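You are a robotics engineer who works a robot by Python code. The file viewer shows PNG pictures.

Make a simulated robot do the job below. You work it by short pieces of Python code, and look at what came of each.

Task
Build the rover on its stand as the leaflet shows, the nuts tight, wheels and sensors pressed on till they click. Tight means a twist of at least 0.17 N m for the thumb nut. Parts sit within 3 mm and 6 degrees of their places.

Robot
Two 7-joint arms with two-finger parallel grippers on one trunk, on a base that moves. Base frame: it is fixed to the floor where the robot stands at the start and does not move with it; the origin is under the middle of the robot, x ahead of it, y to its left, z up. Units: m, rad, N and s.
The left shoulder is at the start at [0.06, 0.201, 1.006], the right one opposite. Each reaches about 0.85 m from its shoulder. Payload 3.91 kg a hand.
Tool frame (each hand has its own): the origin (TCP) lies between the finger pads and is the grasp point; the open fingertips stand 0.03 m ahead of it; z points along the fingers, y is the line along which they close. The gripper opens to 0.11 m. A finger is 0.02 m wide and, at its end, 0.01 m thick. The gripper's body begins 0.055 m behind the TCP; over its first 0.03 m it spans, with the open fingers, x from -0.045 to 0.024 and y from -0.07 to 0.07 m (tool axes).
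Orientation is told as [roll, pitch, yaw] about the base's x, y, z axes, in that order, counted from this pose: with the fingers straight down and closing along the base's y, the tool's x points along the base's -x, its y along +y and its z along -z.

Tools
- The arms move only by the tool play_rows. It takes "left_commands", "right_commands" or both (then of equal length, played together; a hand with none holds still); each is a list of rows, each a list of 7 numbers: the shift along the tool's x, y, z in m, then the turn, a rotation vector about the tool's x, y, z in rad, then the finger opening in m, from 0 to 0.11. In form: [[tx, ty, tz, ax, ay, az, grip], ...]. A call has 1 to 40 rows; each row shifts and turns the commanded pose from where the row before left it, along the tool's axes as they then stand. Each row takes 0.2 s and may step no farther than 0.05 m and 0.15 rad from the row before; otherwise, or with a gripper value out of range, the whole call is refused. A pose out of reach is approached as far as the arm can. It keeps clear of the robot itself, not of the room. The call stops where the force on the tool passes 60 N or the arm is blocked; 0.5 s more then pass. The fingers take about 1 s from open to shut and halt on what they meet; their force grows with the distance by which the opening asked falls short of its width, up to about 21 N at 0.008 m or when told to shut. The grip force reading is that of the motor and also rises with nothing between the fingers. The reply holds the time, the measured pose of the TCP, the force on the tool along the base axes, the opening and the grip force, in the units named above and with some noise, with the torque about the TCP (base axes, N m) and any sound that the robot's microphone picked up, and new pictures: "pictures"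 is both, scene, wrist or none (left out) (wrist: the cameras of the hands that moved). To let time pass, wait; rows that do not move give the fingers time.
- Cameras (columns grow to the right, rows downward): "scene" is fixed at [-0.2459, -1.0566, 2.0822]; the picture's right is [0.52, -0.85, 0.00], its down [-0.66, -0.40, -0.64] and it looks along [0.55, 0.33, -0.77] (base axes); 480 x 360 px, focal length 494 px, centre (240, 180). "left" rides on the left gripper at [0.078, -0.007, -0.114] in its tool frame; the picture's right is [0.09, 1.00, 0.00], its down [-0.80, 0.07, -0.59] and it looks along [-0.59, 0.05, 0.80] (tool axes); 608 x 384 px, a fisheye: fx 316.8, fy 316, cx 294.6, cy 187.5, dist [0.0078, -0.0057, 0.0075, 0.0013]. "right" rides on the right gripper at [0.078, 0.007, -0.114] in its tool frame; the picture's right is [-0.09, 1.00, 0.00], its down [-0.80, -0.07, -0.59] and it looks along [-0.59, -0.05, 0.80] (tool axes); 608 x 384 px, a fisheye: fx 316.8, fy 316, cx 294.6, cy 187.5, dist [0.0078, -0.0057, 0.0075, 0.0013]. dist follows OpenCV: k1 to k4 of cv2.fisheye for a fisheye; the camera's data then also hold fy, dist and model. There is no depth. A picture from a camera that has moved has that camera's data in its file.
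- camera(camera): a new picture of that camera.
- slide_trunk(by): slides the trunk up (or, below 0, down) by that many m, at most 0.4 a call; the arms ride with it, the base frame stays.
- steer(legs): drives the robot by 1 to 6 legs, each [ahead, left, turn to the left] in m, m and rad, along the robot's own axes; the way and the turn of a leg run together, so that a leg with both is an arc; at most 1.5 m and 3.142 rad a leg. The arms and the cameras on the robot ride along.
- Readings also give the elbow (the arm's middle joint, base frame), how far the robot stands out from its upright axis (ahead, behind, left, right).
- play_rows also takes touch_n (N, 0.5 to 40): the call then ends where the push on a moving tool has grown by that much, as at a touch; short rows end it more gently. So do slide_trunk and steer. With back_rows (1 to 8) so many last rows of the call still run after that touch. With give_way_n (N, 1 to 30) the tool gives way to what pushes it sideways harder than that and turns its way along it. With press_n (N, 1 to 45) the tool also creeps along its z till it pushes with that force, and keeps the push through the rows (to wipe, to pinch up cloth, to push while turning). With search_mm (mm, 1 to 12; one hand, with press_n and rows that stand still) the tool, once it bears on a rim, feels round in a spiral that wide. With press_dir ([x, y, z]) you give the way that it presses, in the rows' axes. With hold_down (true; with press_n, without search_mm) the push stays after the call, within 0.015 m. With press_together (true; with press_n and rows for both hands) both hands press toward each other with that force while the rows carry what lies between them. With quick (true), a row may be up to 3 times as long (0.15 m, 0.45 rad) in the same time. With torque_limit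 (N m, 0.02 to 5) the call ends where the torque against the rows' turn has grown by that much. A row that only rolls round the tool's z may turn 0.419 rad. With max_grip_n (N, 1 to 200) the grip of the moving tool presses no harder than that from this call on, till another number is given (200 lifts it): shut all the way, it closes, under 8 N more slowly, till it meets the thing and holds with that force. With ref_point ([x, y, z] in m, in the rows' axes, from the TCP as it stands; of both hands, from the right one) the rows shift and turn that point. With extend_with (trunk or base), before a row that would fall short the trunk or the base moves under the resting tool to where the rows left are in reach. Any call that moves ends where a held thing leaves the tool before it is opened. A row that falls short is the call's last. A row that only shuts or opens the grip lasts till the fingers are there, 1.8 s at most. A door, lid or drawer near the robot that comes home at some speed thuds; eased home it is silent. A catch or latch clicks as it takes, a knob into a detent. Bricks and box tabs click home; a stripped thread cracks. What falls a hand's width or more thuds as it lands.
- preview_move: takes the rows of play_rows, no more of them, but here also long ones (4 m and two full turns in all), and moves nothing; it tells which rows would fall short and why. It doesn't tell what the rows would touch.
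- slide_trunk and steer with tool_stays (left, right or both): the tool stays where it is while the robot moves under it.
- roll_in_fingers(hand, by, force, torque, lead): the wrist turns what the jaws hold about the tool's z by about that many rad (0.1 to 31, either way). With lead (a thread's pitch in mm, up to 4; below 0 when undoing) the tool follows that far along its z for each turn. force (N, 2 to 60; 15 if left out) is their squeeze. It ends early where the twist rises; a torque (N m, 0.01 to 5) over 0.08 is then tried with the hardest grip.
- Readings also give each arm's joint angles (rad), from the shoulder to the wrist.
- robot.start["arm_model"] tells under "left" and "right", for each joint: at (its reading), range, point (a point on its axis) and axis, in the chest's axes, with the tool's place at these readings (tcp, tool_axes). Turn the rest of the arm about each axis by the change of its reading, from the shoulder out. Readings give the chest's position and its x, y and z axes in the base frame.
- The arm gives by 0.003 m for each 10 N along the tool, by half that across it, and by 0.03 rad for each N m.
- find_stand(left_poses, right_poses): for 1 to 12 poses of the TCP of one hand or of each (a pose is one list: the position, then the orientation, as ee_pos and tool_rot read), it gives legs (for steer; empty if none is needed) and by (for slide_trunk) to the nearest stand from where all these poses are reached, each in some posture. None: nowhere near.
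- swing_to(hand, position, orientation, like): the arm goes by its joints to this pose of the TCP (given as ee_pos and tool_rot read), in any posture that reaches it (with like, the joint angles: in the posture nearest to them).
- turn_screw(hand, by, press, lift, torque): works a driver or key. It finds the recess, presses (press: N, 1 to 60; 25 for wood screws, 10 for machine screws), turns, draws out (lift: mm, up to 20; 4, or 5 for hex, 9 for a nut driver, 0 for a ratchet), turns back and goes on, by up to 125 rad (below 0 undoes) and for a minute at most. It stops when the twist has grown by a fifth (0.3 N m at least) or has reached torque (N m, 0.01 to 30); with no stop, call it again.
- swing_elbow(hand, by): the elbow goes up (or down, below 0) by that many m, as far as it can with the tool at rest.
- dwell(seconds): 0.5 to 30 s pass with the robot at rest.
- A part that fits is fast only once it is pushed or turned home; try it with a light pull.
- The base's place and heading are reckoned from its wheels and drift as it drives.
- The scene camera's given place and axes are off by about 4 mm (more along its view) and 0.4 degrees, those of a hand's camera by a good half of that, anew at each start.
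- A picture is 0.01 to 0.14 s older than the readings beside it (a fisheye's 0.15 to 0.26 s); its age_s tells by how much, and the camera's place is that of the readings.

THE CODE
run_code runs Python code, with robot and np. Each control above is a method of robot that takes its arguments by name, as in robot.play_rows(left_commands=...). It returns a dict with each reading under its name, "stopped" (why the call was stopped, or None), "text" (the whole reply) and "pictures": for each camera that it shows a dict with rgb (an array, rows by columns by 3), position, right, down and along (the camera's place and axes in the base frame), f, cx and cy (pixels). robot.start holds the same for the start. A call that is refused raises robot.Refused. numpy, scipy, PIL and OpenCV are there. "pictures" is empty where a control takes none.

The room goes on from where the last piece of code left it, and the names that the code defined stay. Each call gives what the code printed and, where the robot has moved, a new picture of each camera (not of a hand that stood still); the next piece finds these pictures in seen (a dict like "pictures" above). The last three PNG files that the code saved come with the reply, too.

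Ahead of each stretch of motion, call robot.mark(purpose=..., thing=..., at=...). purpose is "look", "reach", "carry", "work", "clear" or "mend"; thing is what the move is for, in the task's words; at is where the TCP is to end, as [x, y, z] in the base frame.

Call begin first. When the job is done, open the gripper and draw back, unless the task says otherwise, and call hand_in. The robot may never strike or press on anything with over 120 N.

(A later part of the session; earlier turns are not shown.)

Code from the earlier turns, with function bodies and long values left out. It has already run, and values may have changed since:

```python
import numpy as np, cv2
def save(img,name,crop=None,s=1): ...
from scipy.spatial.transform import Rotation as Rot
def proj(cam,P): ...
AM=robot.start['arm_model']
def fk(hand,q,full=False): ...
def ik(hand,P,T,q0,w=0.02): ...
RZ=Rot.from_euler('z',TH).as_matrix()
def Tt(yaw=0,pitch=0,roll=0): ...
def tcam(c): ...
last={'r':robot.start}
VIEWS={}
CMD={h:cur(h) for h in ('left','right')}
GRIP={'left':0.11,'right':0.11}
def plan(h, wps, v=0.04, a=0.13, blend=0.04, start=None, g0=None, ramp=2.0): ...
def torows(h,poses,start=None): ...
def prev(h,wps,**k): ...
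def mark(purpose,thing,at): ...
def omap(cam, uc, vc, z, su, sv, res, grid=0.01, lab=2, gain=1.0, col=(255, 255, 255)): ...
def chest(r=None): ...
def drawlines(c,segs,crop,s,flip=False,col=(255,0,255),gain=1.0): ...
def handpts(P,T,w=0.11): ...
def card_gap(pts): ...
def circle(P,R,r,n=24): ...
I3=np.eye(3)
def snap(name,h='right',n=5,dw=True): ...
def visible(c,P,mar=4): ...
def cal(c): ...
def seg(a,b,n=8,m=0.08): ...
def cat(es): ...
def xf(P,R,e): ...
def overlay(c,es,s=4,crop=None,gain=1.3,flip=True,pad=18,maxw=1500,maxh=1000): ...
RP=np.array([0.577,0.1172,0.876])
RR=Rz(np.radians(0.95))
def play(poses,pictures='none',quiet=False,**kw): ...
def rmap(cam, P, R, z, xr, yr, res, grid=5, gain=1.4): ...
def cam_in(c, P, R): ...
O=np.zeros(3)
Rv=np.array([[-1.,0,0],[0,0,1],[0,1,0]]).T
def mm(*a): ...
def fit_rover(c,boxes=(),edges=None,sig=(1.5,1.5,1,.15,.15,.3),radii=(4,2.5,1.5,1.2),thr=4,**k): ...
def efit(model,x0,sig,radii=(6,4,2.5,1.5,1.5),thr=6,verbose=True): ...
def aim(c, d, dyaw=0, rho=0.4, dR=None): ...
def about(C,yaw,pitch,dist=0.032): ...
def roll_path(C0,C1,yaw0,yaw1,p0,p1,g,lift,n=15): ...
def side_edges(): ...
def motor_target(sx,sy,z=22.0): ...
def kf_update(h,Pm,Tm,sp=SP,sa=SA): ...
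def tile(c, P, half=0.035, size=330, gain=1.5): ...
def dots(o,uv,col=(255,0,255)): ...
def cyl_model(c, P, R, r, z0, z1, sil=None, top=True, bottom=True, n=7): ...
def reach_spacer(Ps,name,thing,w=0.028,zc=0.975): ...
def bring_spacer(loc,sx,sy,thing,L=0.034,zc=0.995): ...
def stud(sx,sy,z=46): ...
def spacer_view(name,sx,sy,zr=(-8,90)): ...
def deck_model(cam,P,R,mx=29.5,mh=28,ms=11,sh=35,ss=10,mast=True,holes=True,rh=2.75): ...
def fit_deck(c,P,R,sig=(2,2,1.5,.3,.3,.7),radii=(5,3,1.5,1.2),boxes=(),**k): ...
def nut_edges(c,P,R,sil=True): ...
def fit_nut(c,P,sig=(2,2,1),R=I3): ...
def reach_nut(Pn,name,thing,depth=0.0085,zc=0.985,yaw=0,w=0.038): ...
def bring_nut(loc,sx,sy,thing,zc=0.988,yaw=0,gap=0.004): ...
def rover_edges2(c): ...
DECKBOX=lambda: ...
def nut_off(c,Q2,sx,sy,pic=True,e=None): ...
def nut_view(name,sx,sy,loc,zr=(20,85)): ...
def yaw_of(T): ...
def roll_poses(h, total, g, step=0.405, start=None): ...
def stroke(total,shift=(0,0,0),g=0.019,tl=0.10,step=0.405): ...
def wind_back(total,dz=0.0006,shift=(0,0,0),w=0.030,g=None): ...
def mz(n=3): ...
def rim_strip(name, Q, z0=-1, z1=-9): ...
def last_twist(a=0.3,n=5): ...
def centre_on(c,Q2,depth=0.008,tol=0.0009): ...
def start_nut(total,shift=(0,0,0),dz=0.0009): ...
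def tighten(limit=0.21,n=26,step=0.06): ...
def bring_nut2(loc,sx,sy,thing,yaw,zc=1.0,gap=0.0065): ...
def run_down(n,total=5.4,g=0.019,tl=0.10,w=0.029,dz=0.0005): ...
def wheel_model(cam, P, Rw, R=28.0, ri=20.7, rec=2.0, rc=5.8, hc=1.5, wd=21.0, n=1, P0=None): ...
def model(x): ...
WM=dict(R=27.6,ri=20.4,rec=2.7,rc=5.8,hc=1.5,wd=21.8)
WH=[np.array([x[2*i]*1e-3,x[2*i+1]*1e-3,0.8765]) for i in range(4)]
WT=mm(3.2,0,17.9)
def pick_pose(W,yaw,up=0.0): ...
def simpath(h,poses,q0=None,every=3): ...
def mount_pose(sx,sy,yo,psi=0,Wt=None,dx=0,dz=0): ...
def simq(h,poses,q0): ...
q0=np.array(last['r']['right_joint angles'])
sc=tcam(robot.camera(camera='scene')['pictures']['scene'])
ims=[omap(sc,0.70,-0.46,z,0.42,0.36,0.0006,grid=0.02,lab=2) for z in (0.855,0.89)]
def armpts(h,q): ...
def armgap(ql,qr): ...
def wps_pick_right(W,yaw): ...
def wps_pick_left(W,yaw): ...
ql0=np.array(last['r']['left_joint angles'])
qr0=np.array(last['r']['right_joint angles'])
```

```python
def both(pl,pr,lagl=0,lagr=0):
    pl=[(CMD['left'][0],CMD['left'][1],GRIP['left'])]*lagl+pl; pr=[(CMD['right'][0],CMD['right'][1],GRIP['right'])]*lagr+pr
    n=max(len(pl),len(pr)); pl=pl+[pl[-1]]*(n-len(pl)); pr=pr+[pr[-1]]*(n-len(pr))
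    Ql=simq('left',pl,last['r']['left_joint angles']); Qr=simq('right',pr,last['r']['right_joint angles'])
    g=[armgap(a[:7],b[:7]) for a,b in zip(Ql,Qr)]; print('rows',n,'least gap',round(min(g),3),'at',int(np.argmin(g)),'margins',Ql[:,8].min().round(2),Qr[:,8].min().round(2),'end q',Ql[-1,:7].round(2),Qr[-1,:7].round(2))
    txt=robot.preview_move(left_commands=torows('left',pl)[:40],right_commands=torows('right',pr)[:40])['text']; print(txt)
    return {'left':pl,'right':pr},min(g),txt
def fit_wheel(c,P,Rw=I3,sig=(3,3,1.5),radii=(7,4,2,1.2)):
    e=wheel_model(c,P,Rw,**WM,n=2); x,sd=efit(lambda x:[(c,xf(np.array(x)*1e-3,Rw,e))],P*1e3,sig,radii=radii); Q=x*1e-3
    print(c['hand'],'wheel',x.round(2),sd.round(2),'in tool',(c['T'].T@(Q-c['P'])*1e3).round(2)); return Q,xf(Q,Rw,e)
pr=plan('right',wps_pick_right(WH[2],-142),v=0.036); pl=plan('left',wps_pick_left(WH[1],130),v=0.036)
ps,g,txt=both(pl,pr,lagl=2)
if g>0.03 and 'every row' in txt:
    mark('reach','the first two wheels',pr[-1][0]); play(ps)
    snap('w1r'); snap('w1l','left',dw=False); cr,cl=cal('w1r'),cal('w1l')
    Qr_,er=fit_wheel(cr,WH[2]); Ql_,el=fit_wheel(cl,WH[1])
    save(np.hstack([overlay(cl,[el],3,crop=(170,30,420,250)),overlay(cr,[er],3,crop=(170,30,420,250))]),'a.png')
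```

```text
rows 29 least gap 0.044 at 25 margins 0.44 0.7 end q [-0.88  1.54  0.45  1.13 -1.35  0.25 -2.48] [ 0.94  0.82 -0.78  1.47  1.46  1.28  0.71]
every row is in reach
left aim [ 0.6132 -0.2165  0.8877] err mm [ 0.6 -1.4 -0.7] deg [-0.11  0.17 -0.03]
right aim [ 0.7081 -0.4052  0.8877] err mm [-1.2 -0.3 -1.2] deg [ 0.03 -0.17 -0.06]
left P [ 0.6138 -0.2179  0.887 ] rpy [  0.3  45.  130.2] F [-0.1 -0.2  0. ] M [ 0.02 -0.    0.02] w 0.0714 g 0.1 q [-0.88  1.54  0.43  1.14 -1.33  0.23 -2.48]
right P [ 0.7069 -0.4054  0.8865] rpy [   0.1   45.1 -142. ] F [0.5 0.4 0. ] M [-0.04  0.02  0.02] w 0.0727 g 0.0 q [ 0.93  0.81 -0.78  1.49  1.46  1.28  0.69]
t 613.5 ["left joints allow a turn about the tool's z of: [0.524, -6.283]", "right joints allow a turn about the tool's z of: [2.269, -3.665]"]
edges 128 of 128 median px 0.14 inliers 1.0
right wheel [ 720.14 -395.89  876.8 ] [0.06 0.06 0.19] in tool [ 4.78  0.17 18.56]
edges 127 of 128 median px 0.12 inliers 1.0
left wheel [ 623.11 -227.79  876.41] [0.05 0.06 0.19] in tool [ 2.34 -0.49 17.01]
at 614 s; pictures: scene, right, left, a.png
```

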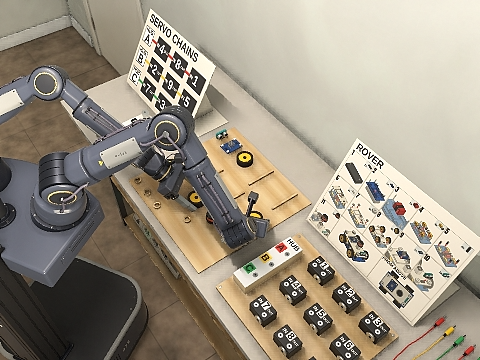

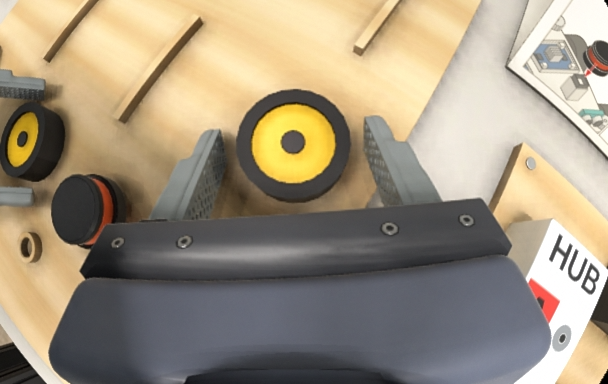

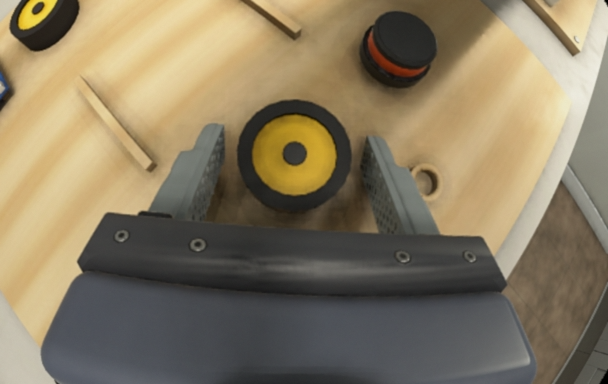

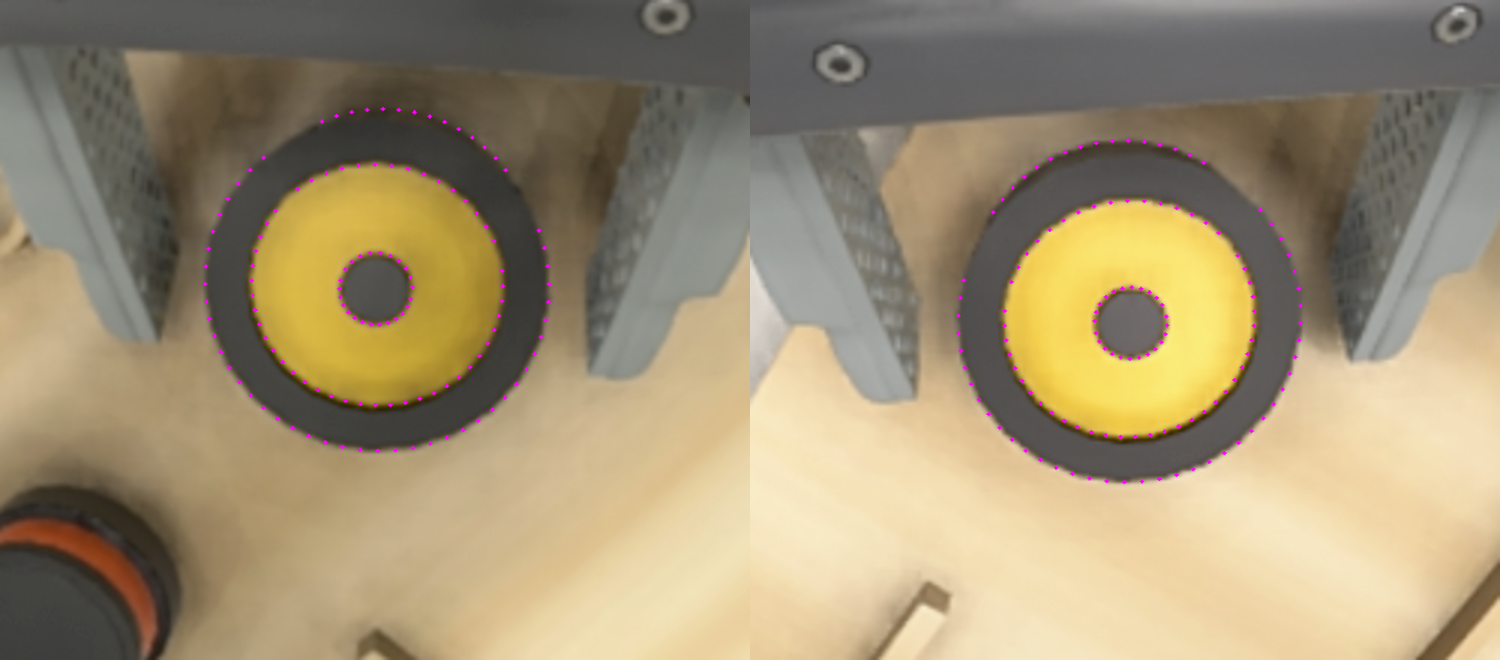

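```python
HW={'right':(cr['T'].T@(Qr_-cr['P'])*[1,0,1],cr['T'].T),'left':(cl['T'].T@(Ql_-cl['P'])*[1,0,1],cl['T'].T)}
def shut_both(w=0.0):
    r=play({h:[(CMD[h][0],CMD[h][1],w)] for h in ('left','right')},quiet=True)
    print('widths',r['left_width'],r['right_width'],'forces',r['left_wrist_force'],r['right_wrist_force']); return r
r=shut_both()
if all(0.051<r[h+'_width']<0.058 for h in ('left','right')):
    Pk,Tk=CMD['left']; Pl,Tl=mount_pose(1,1,100,0,HW['left'][0],dz=42)
    pl=plan('left',[(Pk+[0,0,0.075],Tk),([0.60,-0.06,1.01],Tt(165,30)),([0.60,0.12,1.035],Tt(-140,-5)),(Pl+[0,0.012,0.03],Tl),(Pl,Tl)],v=0.034)
    Pk,Tk=CMD['right']; Pr_,Tr_=mount_pose(1,-1,100,0,HW['right'][0],dz=42)
    pr=plan('right',[(Pk+[0,0,0.07],Tk),([0.68,-0.22,0.995],Tt(-20,0)),(Pr_+[0,-0.03,0.02],Tr_),(Pr_,Tr_)],v=0.034,a=0.14)
    ps,g,txt=both(pl,pr,lagr=4)
    print('card',min(card_gap(handpts(P,T,0.055)) for P,T,_ in pl).round(3),min(card_gap(handpts(P,T,0.055)) for P,T,_ in pr).round(3),'low',min(handpts(P,T,0.055)[:,2].min() for P,T,_ in pr[4:]).round(3))
```

```text
widths 0.0544 0.0541 forces [0.4, 1.0, 0.0] [0.9, 1.1, 0.8]
rows 39 least gap 0.039 at 3 margins 0.43 0.59 end q [-0.01  1.27  0.5   1.   -0.06  1.21 -1.76] [ 0.44  0.49 -0.12  2.01  0.91  0.72 -2.39]
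every row is in reach
card 0.073 0.073 low 0.917
at 615 s; pictures: scene, right, left
```

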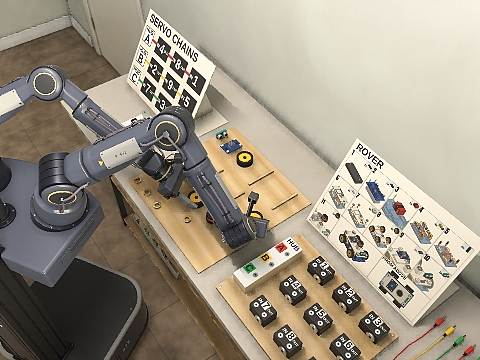

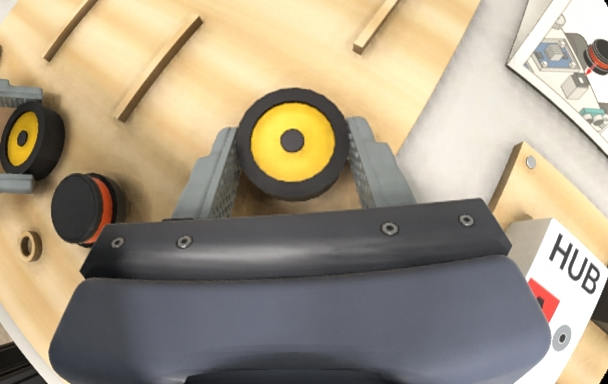

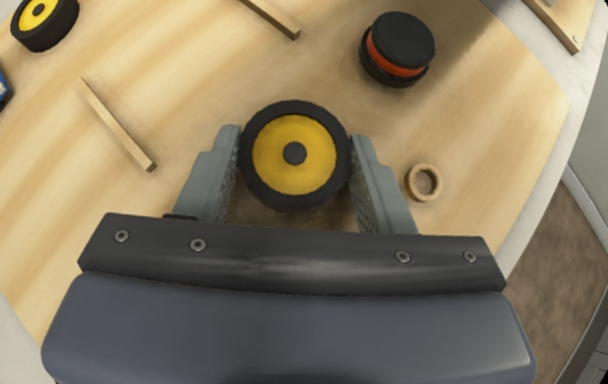

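```python
mark('carry','the first two wheels',mount_pose(1,-1,80,0,HW['right'][0])[0]); play(ps)
snap('w2r'); snap('w2l','left',dw=False); cr,cl=cal('w2r'),cal('w2l')
Qr_,er=fit_wheel(cr,cr['P']+cr['T']@HW['right'][0],cr['T']@HW['right'][1],sig=(1.5,1.5,1.5),radii=(4,2,1.2))
Ql_,el=fit_wheel(cl,cl['P']+cl['T']@HW['left'][0],cl['T']@HW['left'][1],sig=(1.5,1.5,1.5),radii=(4,2,1.2))
Rv2=np.array([[1,0,0],[0,0,1],[0,-1,0]]).T*1.0
print(Rv)
save(rmap(cam_in(cr,RP,RR),O,Rv2,55,(-110,115),(-35,90),0.15),'a.png')
save(rmap(cam_in(cl,RP,RR),O,Rv,55,(-115,110),(-35,90),0.15),'c.png')
```

```text
left aim [0.6334 0.2285 0.9427] err mm [-0.1  0.1  1.3] deg [ 0.08 -0.04  0.34]
right aim [0.637  0.0084 0.9455] err mm [ 1.4 -2.  -0.1] deg [-0.08 -0.24 -0.04]
left P [0.6333 0.2286 0.944 ] rpy [  0.1 -44.9 -88.8] F [-0.8  0.  -0.2] M [ 0.05 -0.01  0.04] w 0.0544 g 20.7 q [-0.01  1.25  0.5   1.02 -0.06  1.2  -1.75]
right P [0.6384 0.0064 0.9454] rpy [ -0.3 -44.9  91.2] F [ 0.  -0.1  0.1] M [-0.    0.01  0.01] w 0.0541 g 21.8 q [ 0.45  0.49 -0.12  2.01  0.9   0.72 -2.39]
t 623.8 ["left joints allow a turn about the tool's z of: [1.571, -5.236]", "right joints allow a turn about the tool's z of: [5.585, -2.269]"]
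edges 107 of 128 median px 0.21 inliers 0.99
right wheel [638.25  15.95 927.49] [0.05 0.24 0.09] in tool [ 5.41 -0.12 18.98]
edges 102 of 128 median px 0.17 inliers 0.98
left wheel [633.34 217.95 929.75] [0.05 0.25 0.08] in tool [ 2.11 -0.42 17.53]
[[-1.  0.  0.]
 [ 0.  0.  1.]
 [ 0.  1.  0.]]
at 624 s; pictures: scene, right, left, a.png, c.png
```

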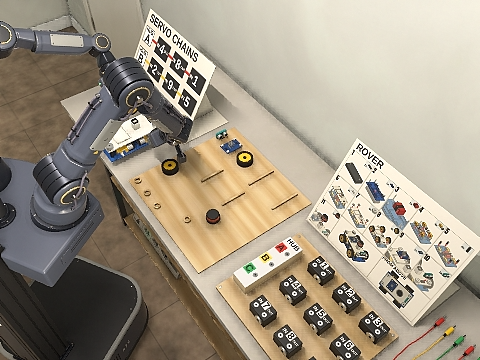

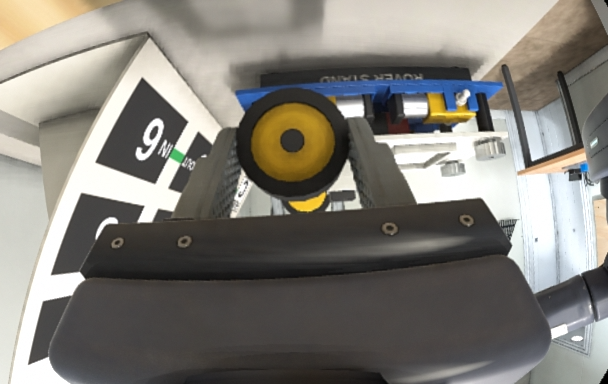

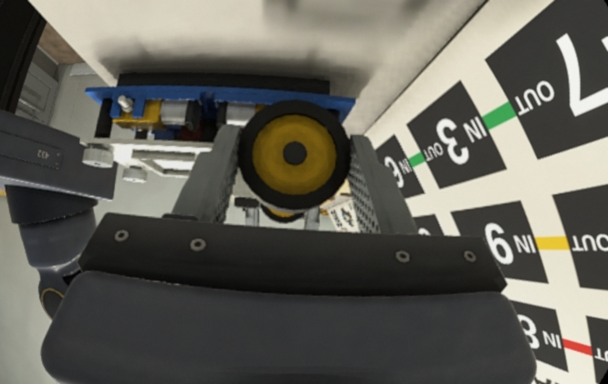

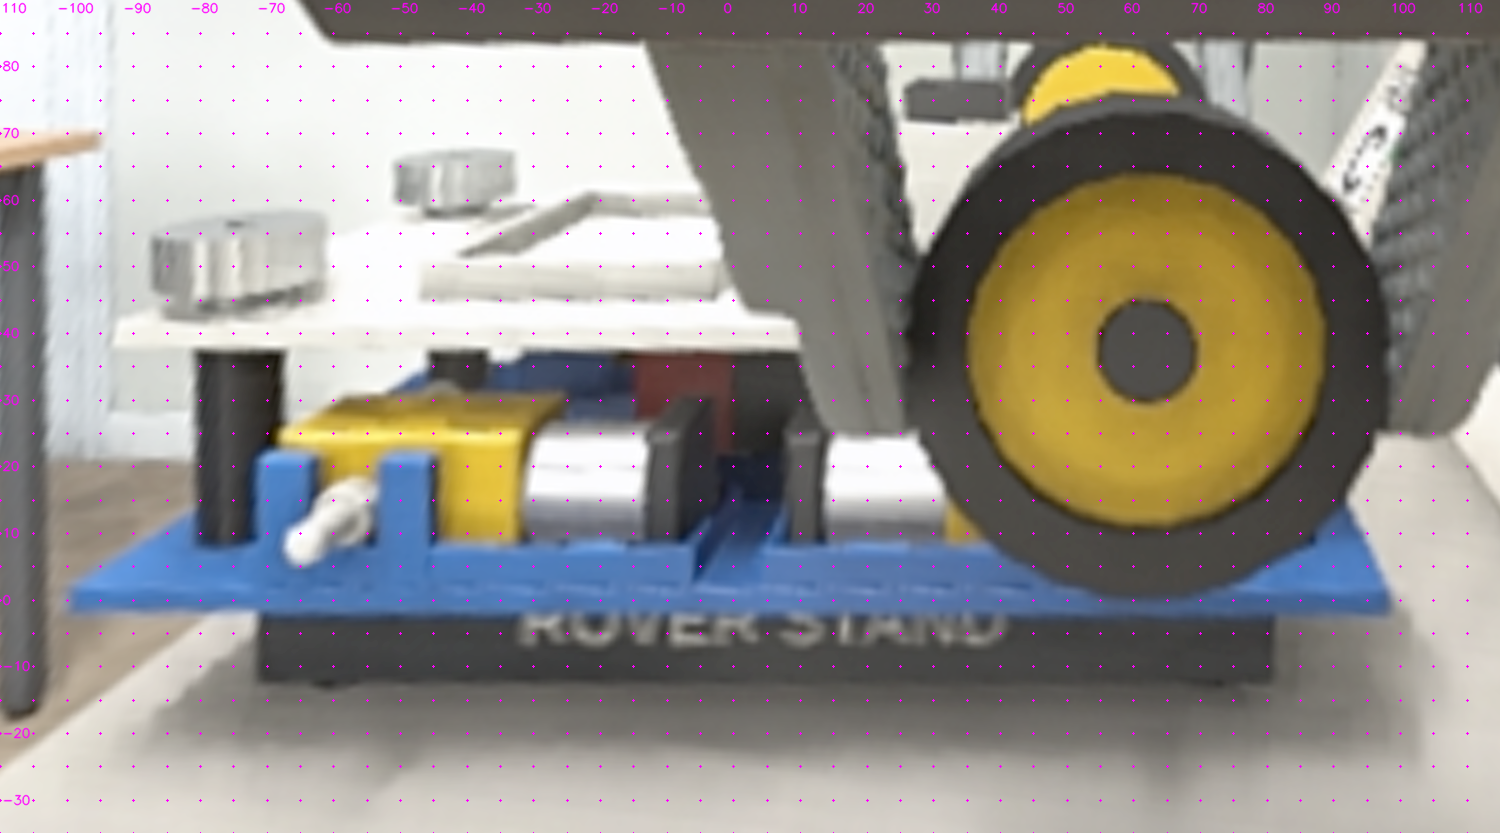

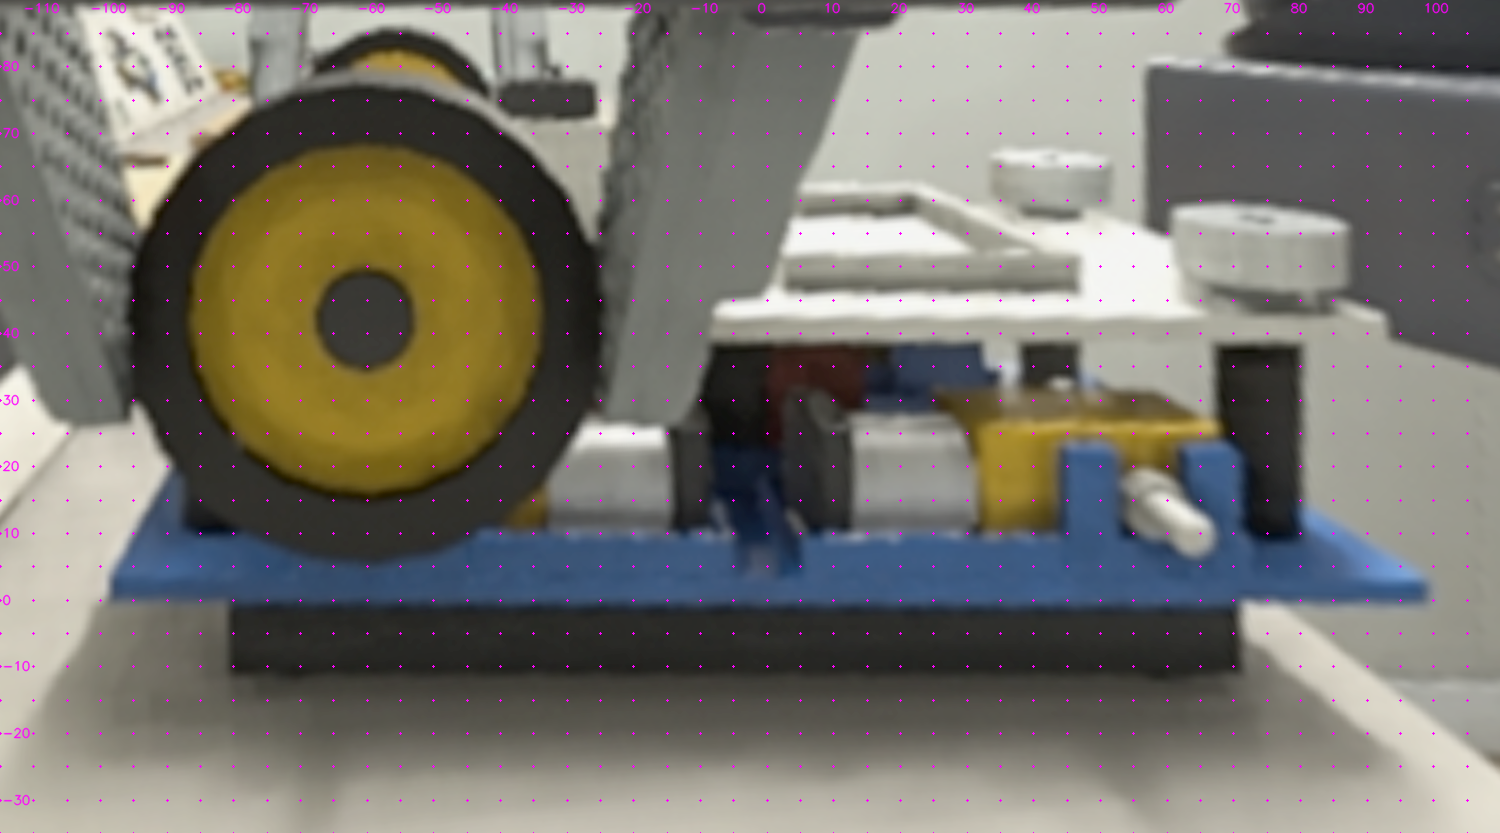

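```python
def side_edges(c,sy,zd=35.0,zp=19.0):
    cp=RR.T@(c['position']-RP)*1e3; es=[seg(mm(-100,sy*55,-3),mm(100,sy*55,-3),40,.02),seg(mm(-98,sy*48,zd),mm(98,sy*48,zd),36,.02)]
    for s in (1,-1):
        es.append(seg(mm(s*100,sy*54,0),mm(s*100,sy*5,0),8))
        d=np.array([cp[0]-s*86,cp[1]-sy*36]); a=np.arctan2(d[1],d[0])
        for k in (1,-1):
            t=a+k*np.pi/2*0.98; p=np.array([s*86+6*np.cos(t),sy*36+6*np.sin(t)])
            es.append(seg(mm(p[0],p[1],20),mm(p[0],p[1],31),5))
        es.append(seg(mm(s*8,sy*52.3,6.7),mm(s*43,sy*52.3,6.7),8))
        for x0,x1 in ((45.2,52.9),(63.5,71.2)):
            es.append(seg(mm(s*x0,sy*52.3,zp),mm(s*x1,sy*52.3,zp),3,.25))
    return cat(es)
def wheel_box(Q,Rw): return (Q,Rw,mm(-28.5,-28.5,-23),mm(28.5,28.5,1))
def fit_side(c,sy,boxes=(),**k):
    hidden=[(RP,RR,mm(-98,-48,35.2),mm(98,48,38))]+[(RP+RR@mm(s*39,sy*42.5,0),RR,mm(-31,-9,1),mm(31,9,21.5)) for s in (1,-1)]
    return fit_rover(c,list(boxes)+hidden,edges=side_edges(c,sy,**k),sig=(2,2,2,.3,.3,.4),radii=(6,3.5,2,1.3))
FS={}
for c,sy,Q,h in ((cr,-1,Qr_,'right'),(cl,1,Ql_,'left')):
    Rw=c['T']@HW[h][1]; FS[h]=fit_side(c,sy,[wheel_box(Q,Rw)])
def shaft_segs(P,R,sx,sy,x=58.2,z=11,tip=68):
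    A=R@np.array([[1,0,0],[0,0,1],[0,-1,0]]).T
    return circle(P+R@mm(sx*x,sy*tip,z),A,0.0027,16)+circle(P+R@mm(sx*x,sy*56,z),A,0.0045,16)
ims=[]
for c,sy,h in ((cr,-1,'right'),(cl,1,'left')):
    P_,R_,e=FS[h]; uv=proj(c,P_+R_@mm(-58.2,sy*60,11)).astype(int)
    ims.append(drawlines(c,shaft_segs(P_,R_,-1,sy),(uv[0]-22,uv[1]-20,uv[0]+22,uv[1]+20),15,True))
save(np.hstack(ims),'b.png')
save(overlay(cr,[FS['right'][2]],4.6,crop=(215,50,535,200)),'a.png'); save(overlay(cl,[FS['left'][2]],4.6,crop=(60,50,380,200)),'c.png')
```

```text
edges 91 of 98 median px 0.24 inliers 0.92
rover seen at [576.   117.94 876.67   0.21   0.12   1.01] +- [0.19 0.38 0.28 0.28 0.15 0.31]
edges 95 of 104 median px 0.18 inliers 0.92
rover seen at [576.27 115.87 877.85  -0.03  -0.04   0.76] +- [0.16 0.35 0.25 0.27 0.14 0.3 ]
at 624 s; pictures: b.png, a.png, c.png
```

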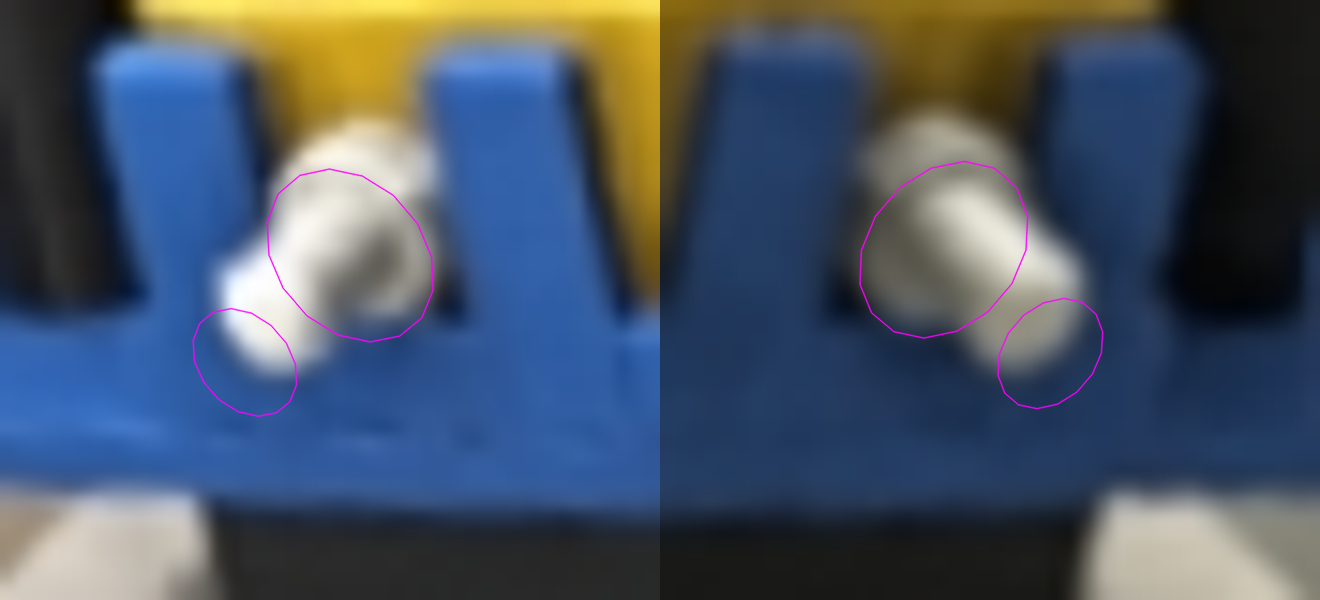

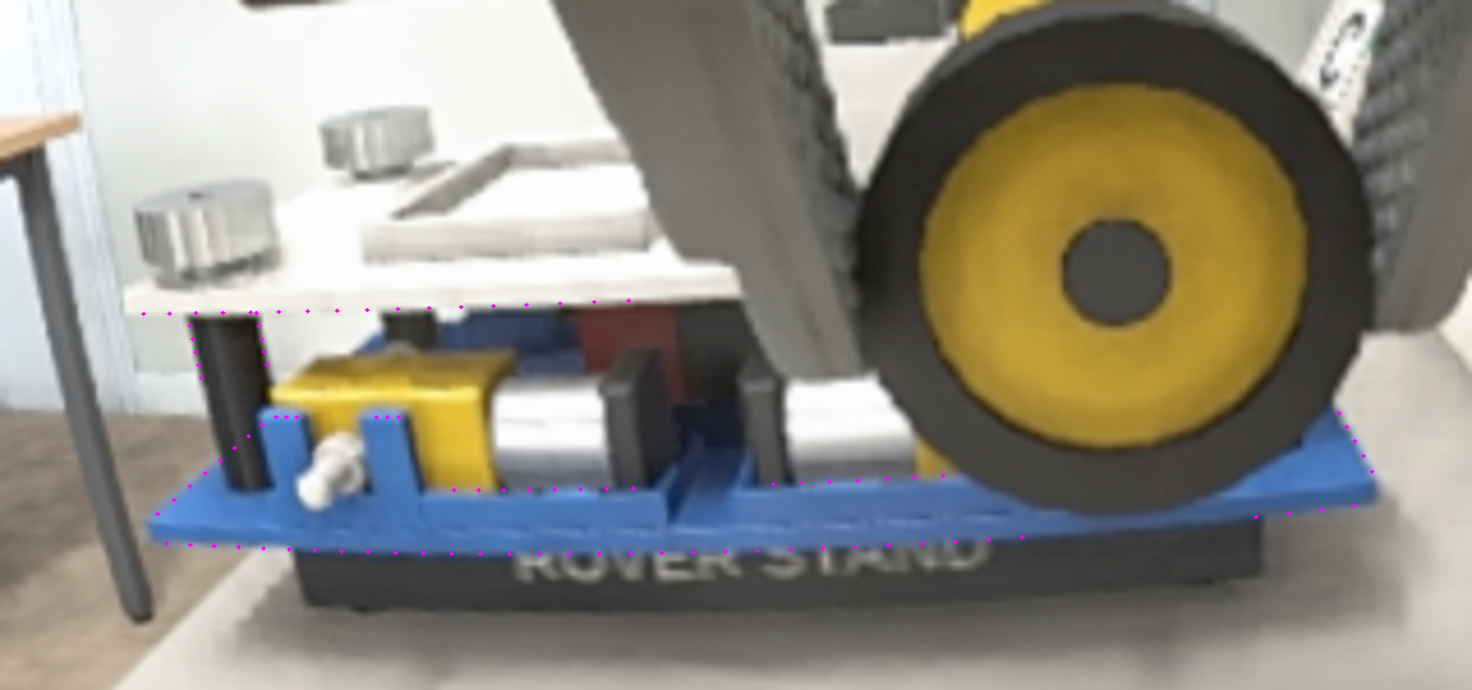

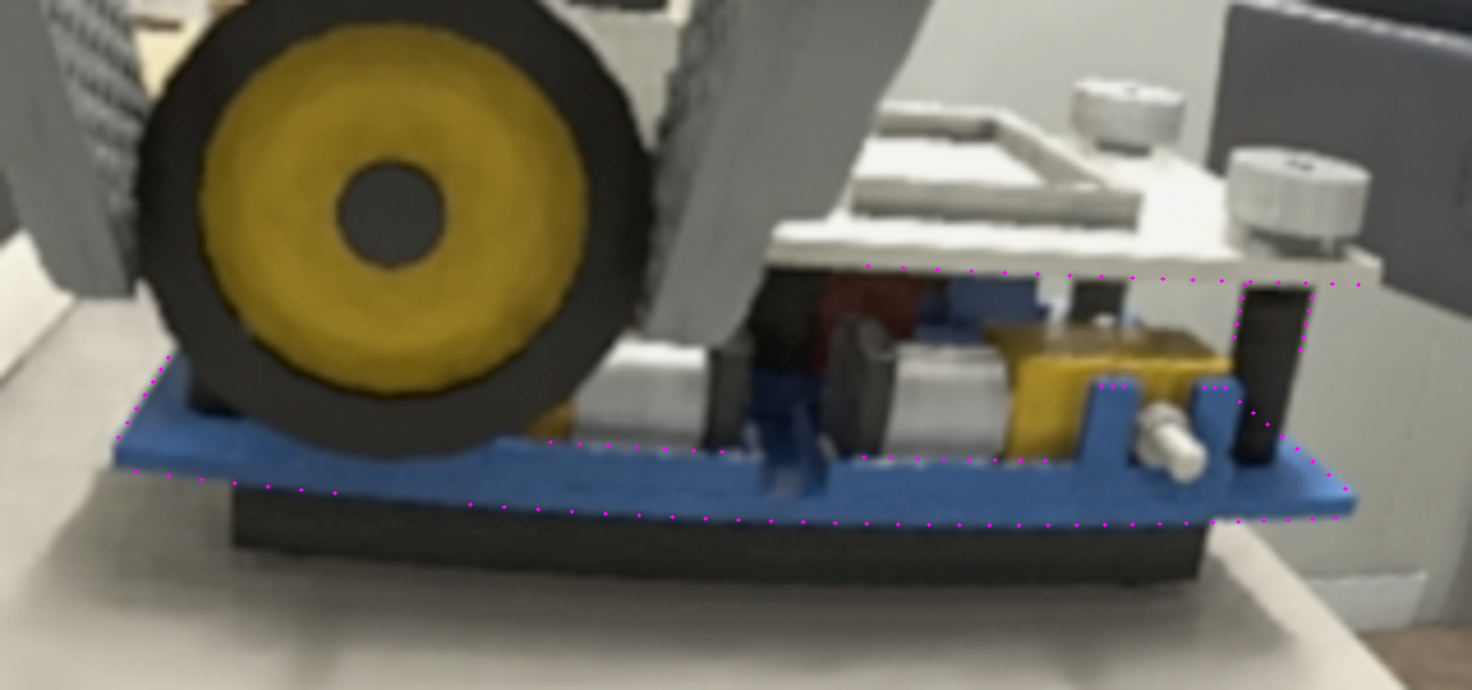

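```python
ims=[]
c=cal('k4dl'); P_,R_,e=fit_side(c,1,zp=20)
ci=cam_in(c,P_,R_); ims.append(np.hstack([rmap(ci,O,Rv,66,(s*58-12,s*58+12),(0,24),0.06,grid=2,gain=1.2) for s in (-1,1)]+[rmap(cam_in(cl,*FS['left'][:2]),O,Rv,66,(46,70),(0,24),0.06,grid=2,gain=1.2)]))
row=[]
for n,sy,ss in (('d4',-1,(-1,1)),('k2d',-1,(-1,))):
    c=cal(n); P_,R_,e=fit_rover(c,[DECKBOX()],edges=rover_edges2(c),sig=(1.5,1.5,.7,.1,.1,.2))
    row+=[rmap(cam_in(c,P_,R_),O,I3,11.5,(s*58-12,s*58+12),(sy*62-12,sy*62+12),0.06,grid=2,gain=0.8) for s in ss]
ims.append(np.hstack(row)); row=[]
for n,sy,ss in (('k2d',-1,(1,)),('k3d',1,(1,)),('k1d',1,(-1,))):
    c=cal(n); P_,R_,e=fit_rover(c,[DECKBOX()],edges=rover_edges2(c),sig=(1.5,1.5,.7,.1,.1,.2))
    row+=[rmap(cam_in(c,P_,R_),O,I3,11.5,(s*58-12,s*58+12),(sy*62-12,sy*62+12),0.06,grid=2,gain=0.8) for s in ss]
ims.append(np.hstack(row)); save(np.vstack(ims),'a.png')
```

```text
edges 138 of 140 median px 0.25 inliers 0.92
rover seen at [576.51 115.13 877.53  -0.15   0.06   0.93] +- [0.17 0.47 0.28 0.28 0.12 0.32]
edges 31 of 32 median px 0.19 inliers 1.0
rover seen at [577.32 117.37 876.17  -0.     0.     0.89] +- [0.25 0.1  0.38 0.1  0.1  0.07]
edges 46 of 62 median px 0.15 inliers 0.98
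rover seen at [577.31 117.34 876.07  -0.    -0.     0.77] +- [0.18 0.15 0.37 0.1  0.1  0.08]
edges 46 of 62 median px 0.15 inliers 0.98
rover seen at [577.31 117.34 876.07  -0.    -0.     0.77] +- [0.18 0.15 0.37 0.1  0.1  0.08]
edges 27 of 43 median px 0.17 inliers 0.89
rover seen at [575.18 116.15 876.34   0.     0.01   0.98] +- [0.26 0.18 0.48 0.1  0.1  0.1 ]
edges 12 of 30 median px 0.24 inliers 0.67
rover seen at [575.6  118.42 876.12   0.     0.     0.83] +- [0.55 0.32 0.69 0.1  0.1  0.19]
at 624 s; pictures: a.png
```

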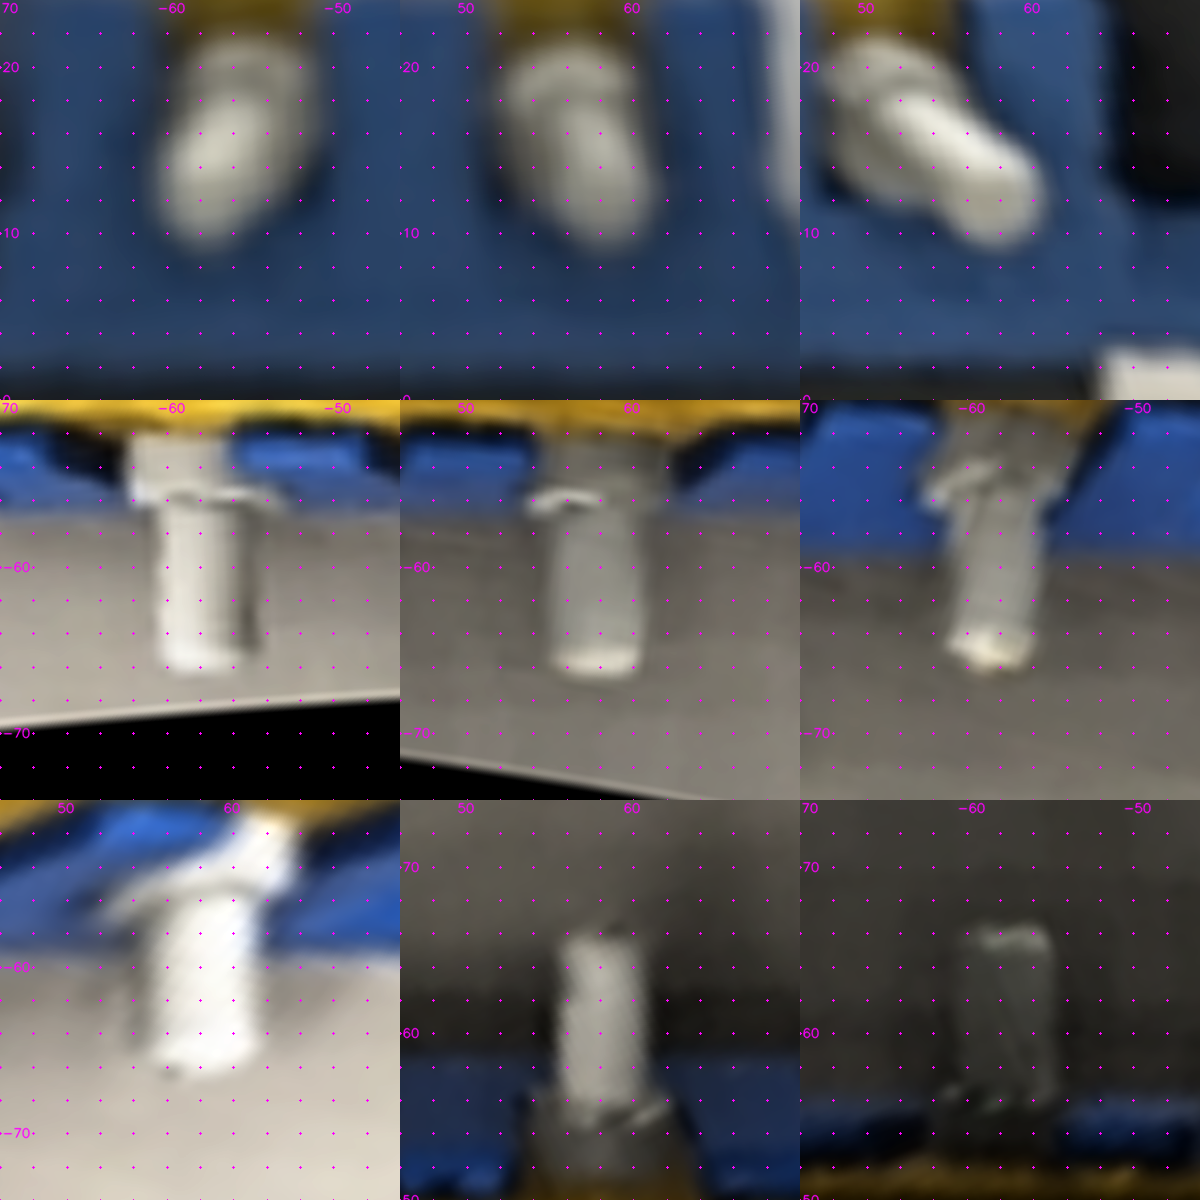

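```python
SH=dict(x=58.0,z=11.7)
def wheel_look(name,sx,pic=True,dw=True,extra=()):
    snap(name+'r',dw=dw); snap(name+'l','left',dw=False); out={}; ims=[]
    for h,sy in (('left',1),('right',-1)):
        c=cal(name+h[0]); Rw=c['T']@HW[h][1]
        Q,ew=fit_wheel(c,c['P']+c['T']@HW[h][0],Rw,sig=(2,2,2),radii=(5,2.5,1.2))
        P_,R_,e=fit_side(c,sy,[wheel_box(Q,Rw)]+[b for b in extra],zp=20)
        Qi=Q-Rw[:,2]*0.0218; wi=R_.T@(Qi-P_)*1e3
        d=np.array([wi[0]-sx*SH['x'],abs(wi[1]),wi[2]-SH['z']]); ax=R_.T@Rw[:,2]*sy
        print('>>',h,'bore mouth off: x %.2f z %.2f; inner face at y %.2f'%(d[0],d[2],d[1]),'axis lean deg',np.degrees(ax[[0,2]]).round(2),'F',(RZ.T@np.array(last['r'][h+'_mean force'])).round(1))
        out[h]=(c,d,Q,P_,R_)
        if pic: ims.append(overlay(c,[e,ew],2.9,crop=(50,50,550,230)))
    if pic: save(np.vstack(ims),'a.png')
    return out
ps={}
for h,sy,c,Q in (('left',1,cl,Ql_),('right',-1,cr,Qr_)):
    P_,R_,_=FS[h]; HW[h]=(c['T'].T@(Q-c['P']),HW[h][1]); Wd=P_+R_@mm(58,sy*90.5,11.7); Pn,Tn=aim(c,Wd-Q,0); Tn=mount_pose(1,sy,90)[1]
    ps[h]=plan(h,[(Pn+RR@mm(0,sy*5,4),Tn),(Pn,Tn)],v=0.018,blend=0.003)
play(ps); WL=wheel_look('w3',1)
```

```text
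left aim [0.6331 0.2179 0.9033] err mm [-1.7  0.6 -0.4] deg [0.08 0.04 0.25]
right aim [0.6354 0.0193 0.9055] err mm [0.7 2.  0.9] deg [-0.08 -0.24 -0.04]
left P [0.6314 0.2186 0.9029] rpy [ -0.1 -44.9 -88.8] F [-0.4 -0.1  0. ] M [0.01 0.03 0.  ] w 0.0544 g 21.3 q [ 0.    1.33  0.49  1.02 -0.07  1.13 -1.78]
right P [0.636  0.0213 0.9064] rpy [ -0.3 -44.9  91.2] F [ 0.1  1.1 -0.5] M [-0.02  0.04  0.01] w 0.0541 g 21.1 q [ 0.49  0.61 -0.06  2.    1.    0.63 -2.52]
t 625.8 ["left joints allow a turn about the tool's z of: [1.396, -5.236]", "right joints allow a turn about the tool's z of: [5.76, -2.269]"]
edges 105 of 128 median px 0.16 inliers 0.98
left wheel [631.67 207.86 889.51] [0.05 0.24 0.08] in tool [ 2.08 -0.42 17.55]
edges 73 of 89 median px 0.24 inliers 0.79
rover seen at [575.36 115.86 878.42   0.02   0.06   0.99] +- [0.16 0.41 0.27 0.29 0.1  0.37]
>> left bore mouth off: x -0.10 z -0.63; inner face at y 69.22 axis lean deg [-0.04  0.14] F [ 0.   0.2 -0.5]
edges 104 of 128 median px 0.19 inliers 0.98
right wheel [636.06  30.1  888.42] [0.05 0.25 0.09] in tool [ 5.5  -0.11 18.74]
edges 74 of 89 median px 0.29 inliers 0.76
rover seen at [575.92 118.23 876.26   0.09   0.19   0.92] +- [0.19 0.44 0.26 0.28 0.1  0.36]
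>> right bore mouth off: x 0.67 z 0.79; inner face at y 67.28 axis lean deg [ 0.03 -0.03] F [ 0.2 -0.  -0.5]
at 626 s; pictures: scene, right, left, a.png
```

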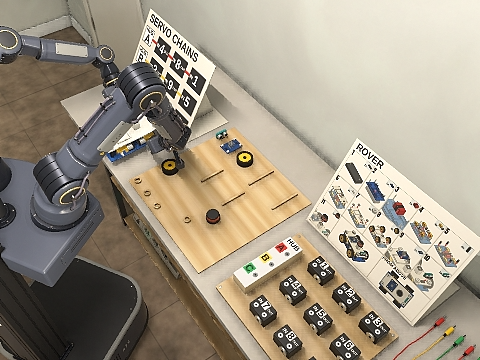

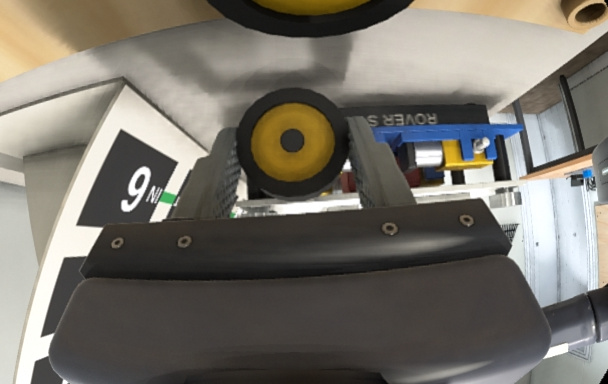

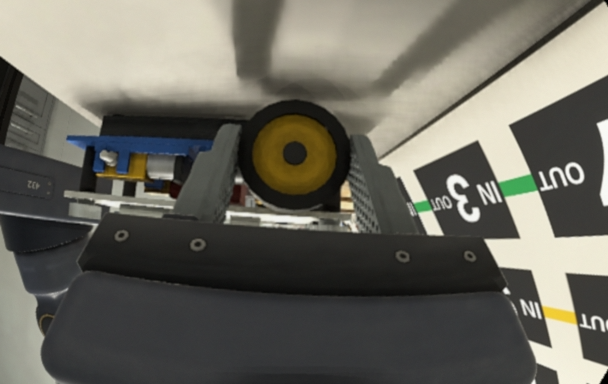

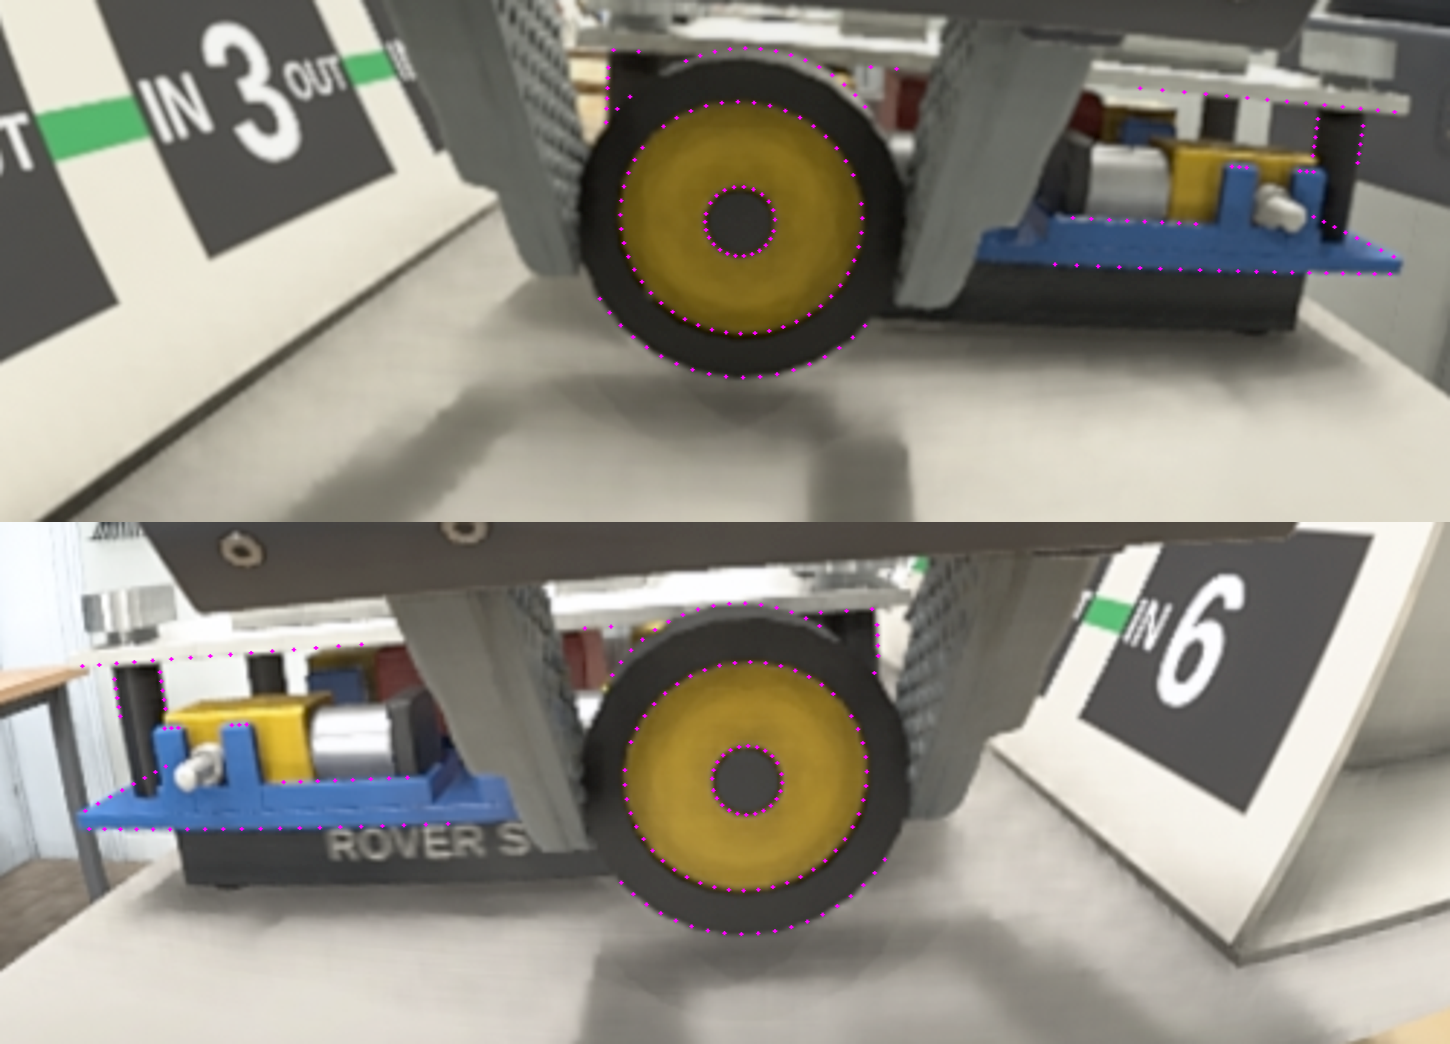

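```python
def wheels_in(WL,y_to,hands=('left','right'),touch=6,v=0.002,fix=True):
    ps={}
    for h in hands:
        sy=1 if h=='left' else -1; c,d,Q,P_,R_=WL[h]
        Pn,Tn=aim(c,RR@mm(-d[0]*fix,0,-d[2]*fix),0); Tn=CMD[h][1]
        ps[h]=plan(h,[(Pn+RR@mm(0,-sy*0.3,0),Tn),(Pn+RR@mm(0,-sy*(d[1]-y_to),0),Tn)],v=v,blend=0.0003)
    return play(ps,touch_n=touch)
mark('work','the first two wheels',mount_pose(1,-1,78,0,HW['right'][0])[0])
r=wheels_in(WL,55.5); WL=wheel_look('w4',1)
```

```text
left aim [0.6324 0.2048 0.9039] err mm [ 0.5  8.9 -0.7] deg [ 0.01 -0.02 -0.01]
right aim [0.635  0.0323 0.9049] err mm [ 0.4 -5.8 -0.2] deg [-0.07 -0.1   0.06]
STOPPED: stopped in row 7 (right hand): the force on the tool changed by as much as was asked; the commanded pose now lies on the row's line, as far along as the tool got
left P [0.6328 0.2137 0.9032] rpy [  0. -45. -89.] F [-1.  -0.2  0.1] M [-0.02  0.01  0.  ] w 0.0544 g 20.9 q [-0.01  1.33  0.49  1.02 -0.07  1.13 -1.77]
right P [0.6355 0.0265 0.9047] rpy [ -0.2 -44.9  91.2] F [ 0.1 -0.6 -0.4] M [-0.01 -0.02  0.02] w 0.0541 g 21.1 q [ 0.49  0.61 -0.05  2.    1.    0.62 -2.52]
t 628.1 ["left joints allow a turn about the tool's z of: [1.396, -5.236]", "right joints allow a turn about the tool's z of: [5.76, -2.269]", "stopped in row 7 (right hand): the force on the tool changed by as much as was asked; the commanded pose now lies on the row's line, as far along as the tool got"]
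edges 105 of 128 median px 0.15 inliers 0.95
left wheel [633.22 203.13 889.78] [0.05 0.25 0.08] in tool [ 2.13 -0.43 17.48]
edges 72 of 89 median px 0.24 inliers 0.82
rover seen at [575.82 116.91 877.5   -0.05   0.05   1.01] +- [0.18 0.42 0.26 0.28 0.1  0.36]
>> left bore mouth off: x 0.84 z 0.64; inner face at y 63.39 axis lean deg [0.15 0.15] F [-0.8 -0.7 -0.4]
edges 104 of 128 median px 0.21 inliers 0.98
right wheel [635.53  35.31 887.23] [0.05 0.25 0.09] in tool [ 5.48 -0.11 18.81]
edges 73 of 91 median px 0.31 inliers 0.75
rover seen at [576.05 119.33 875.71   0.04   0.01   0.87] +- [0.21 0.45 0.26 0.28 0.09 0.36]
>> right bore mouth off: x 0.18 z -0.09; inner face at y 63.11 axis lean deg [-0.01  0.06] F [-0.1  0.   0.1]
at 629 s; pictures: scene, right, left, a.png
```

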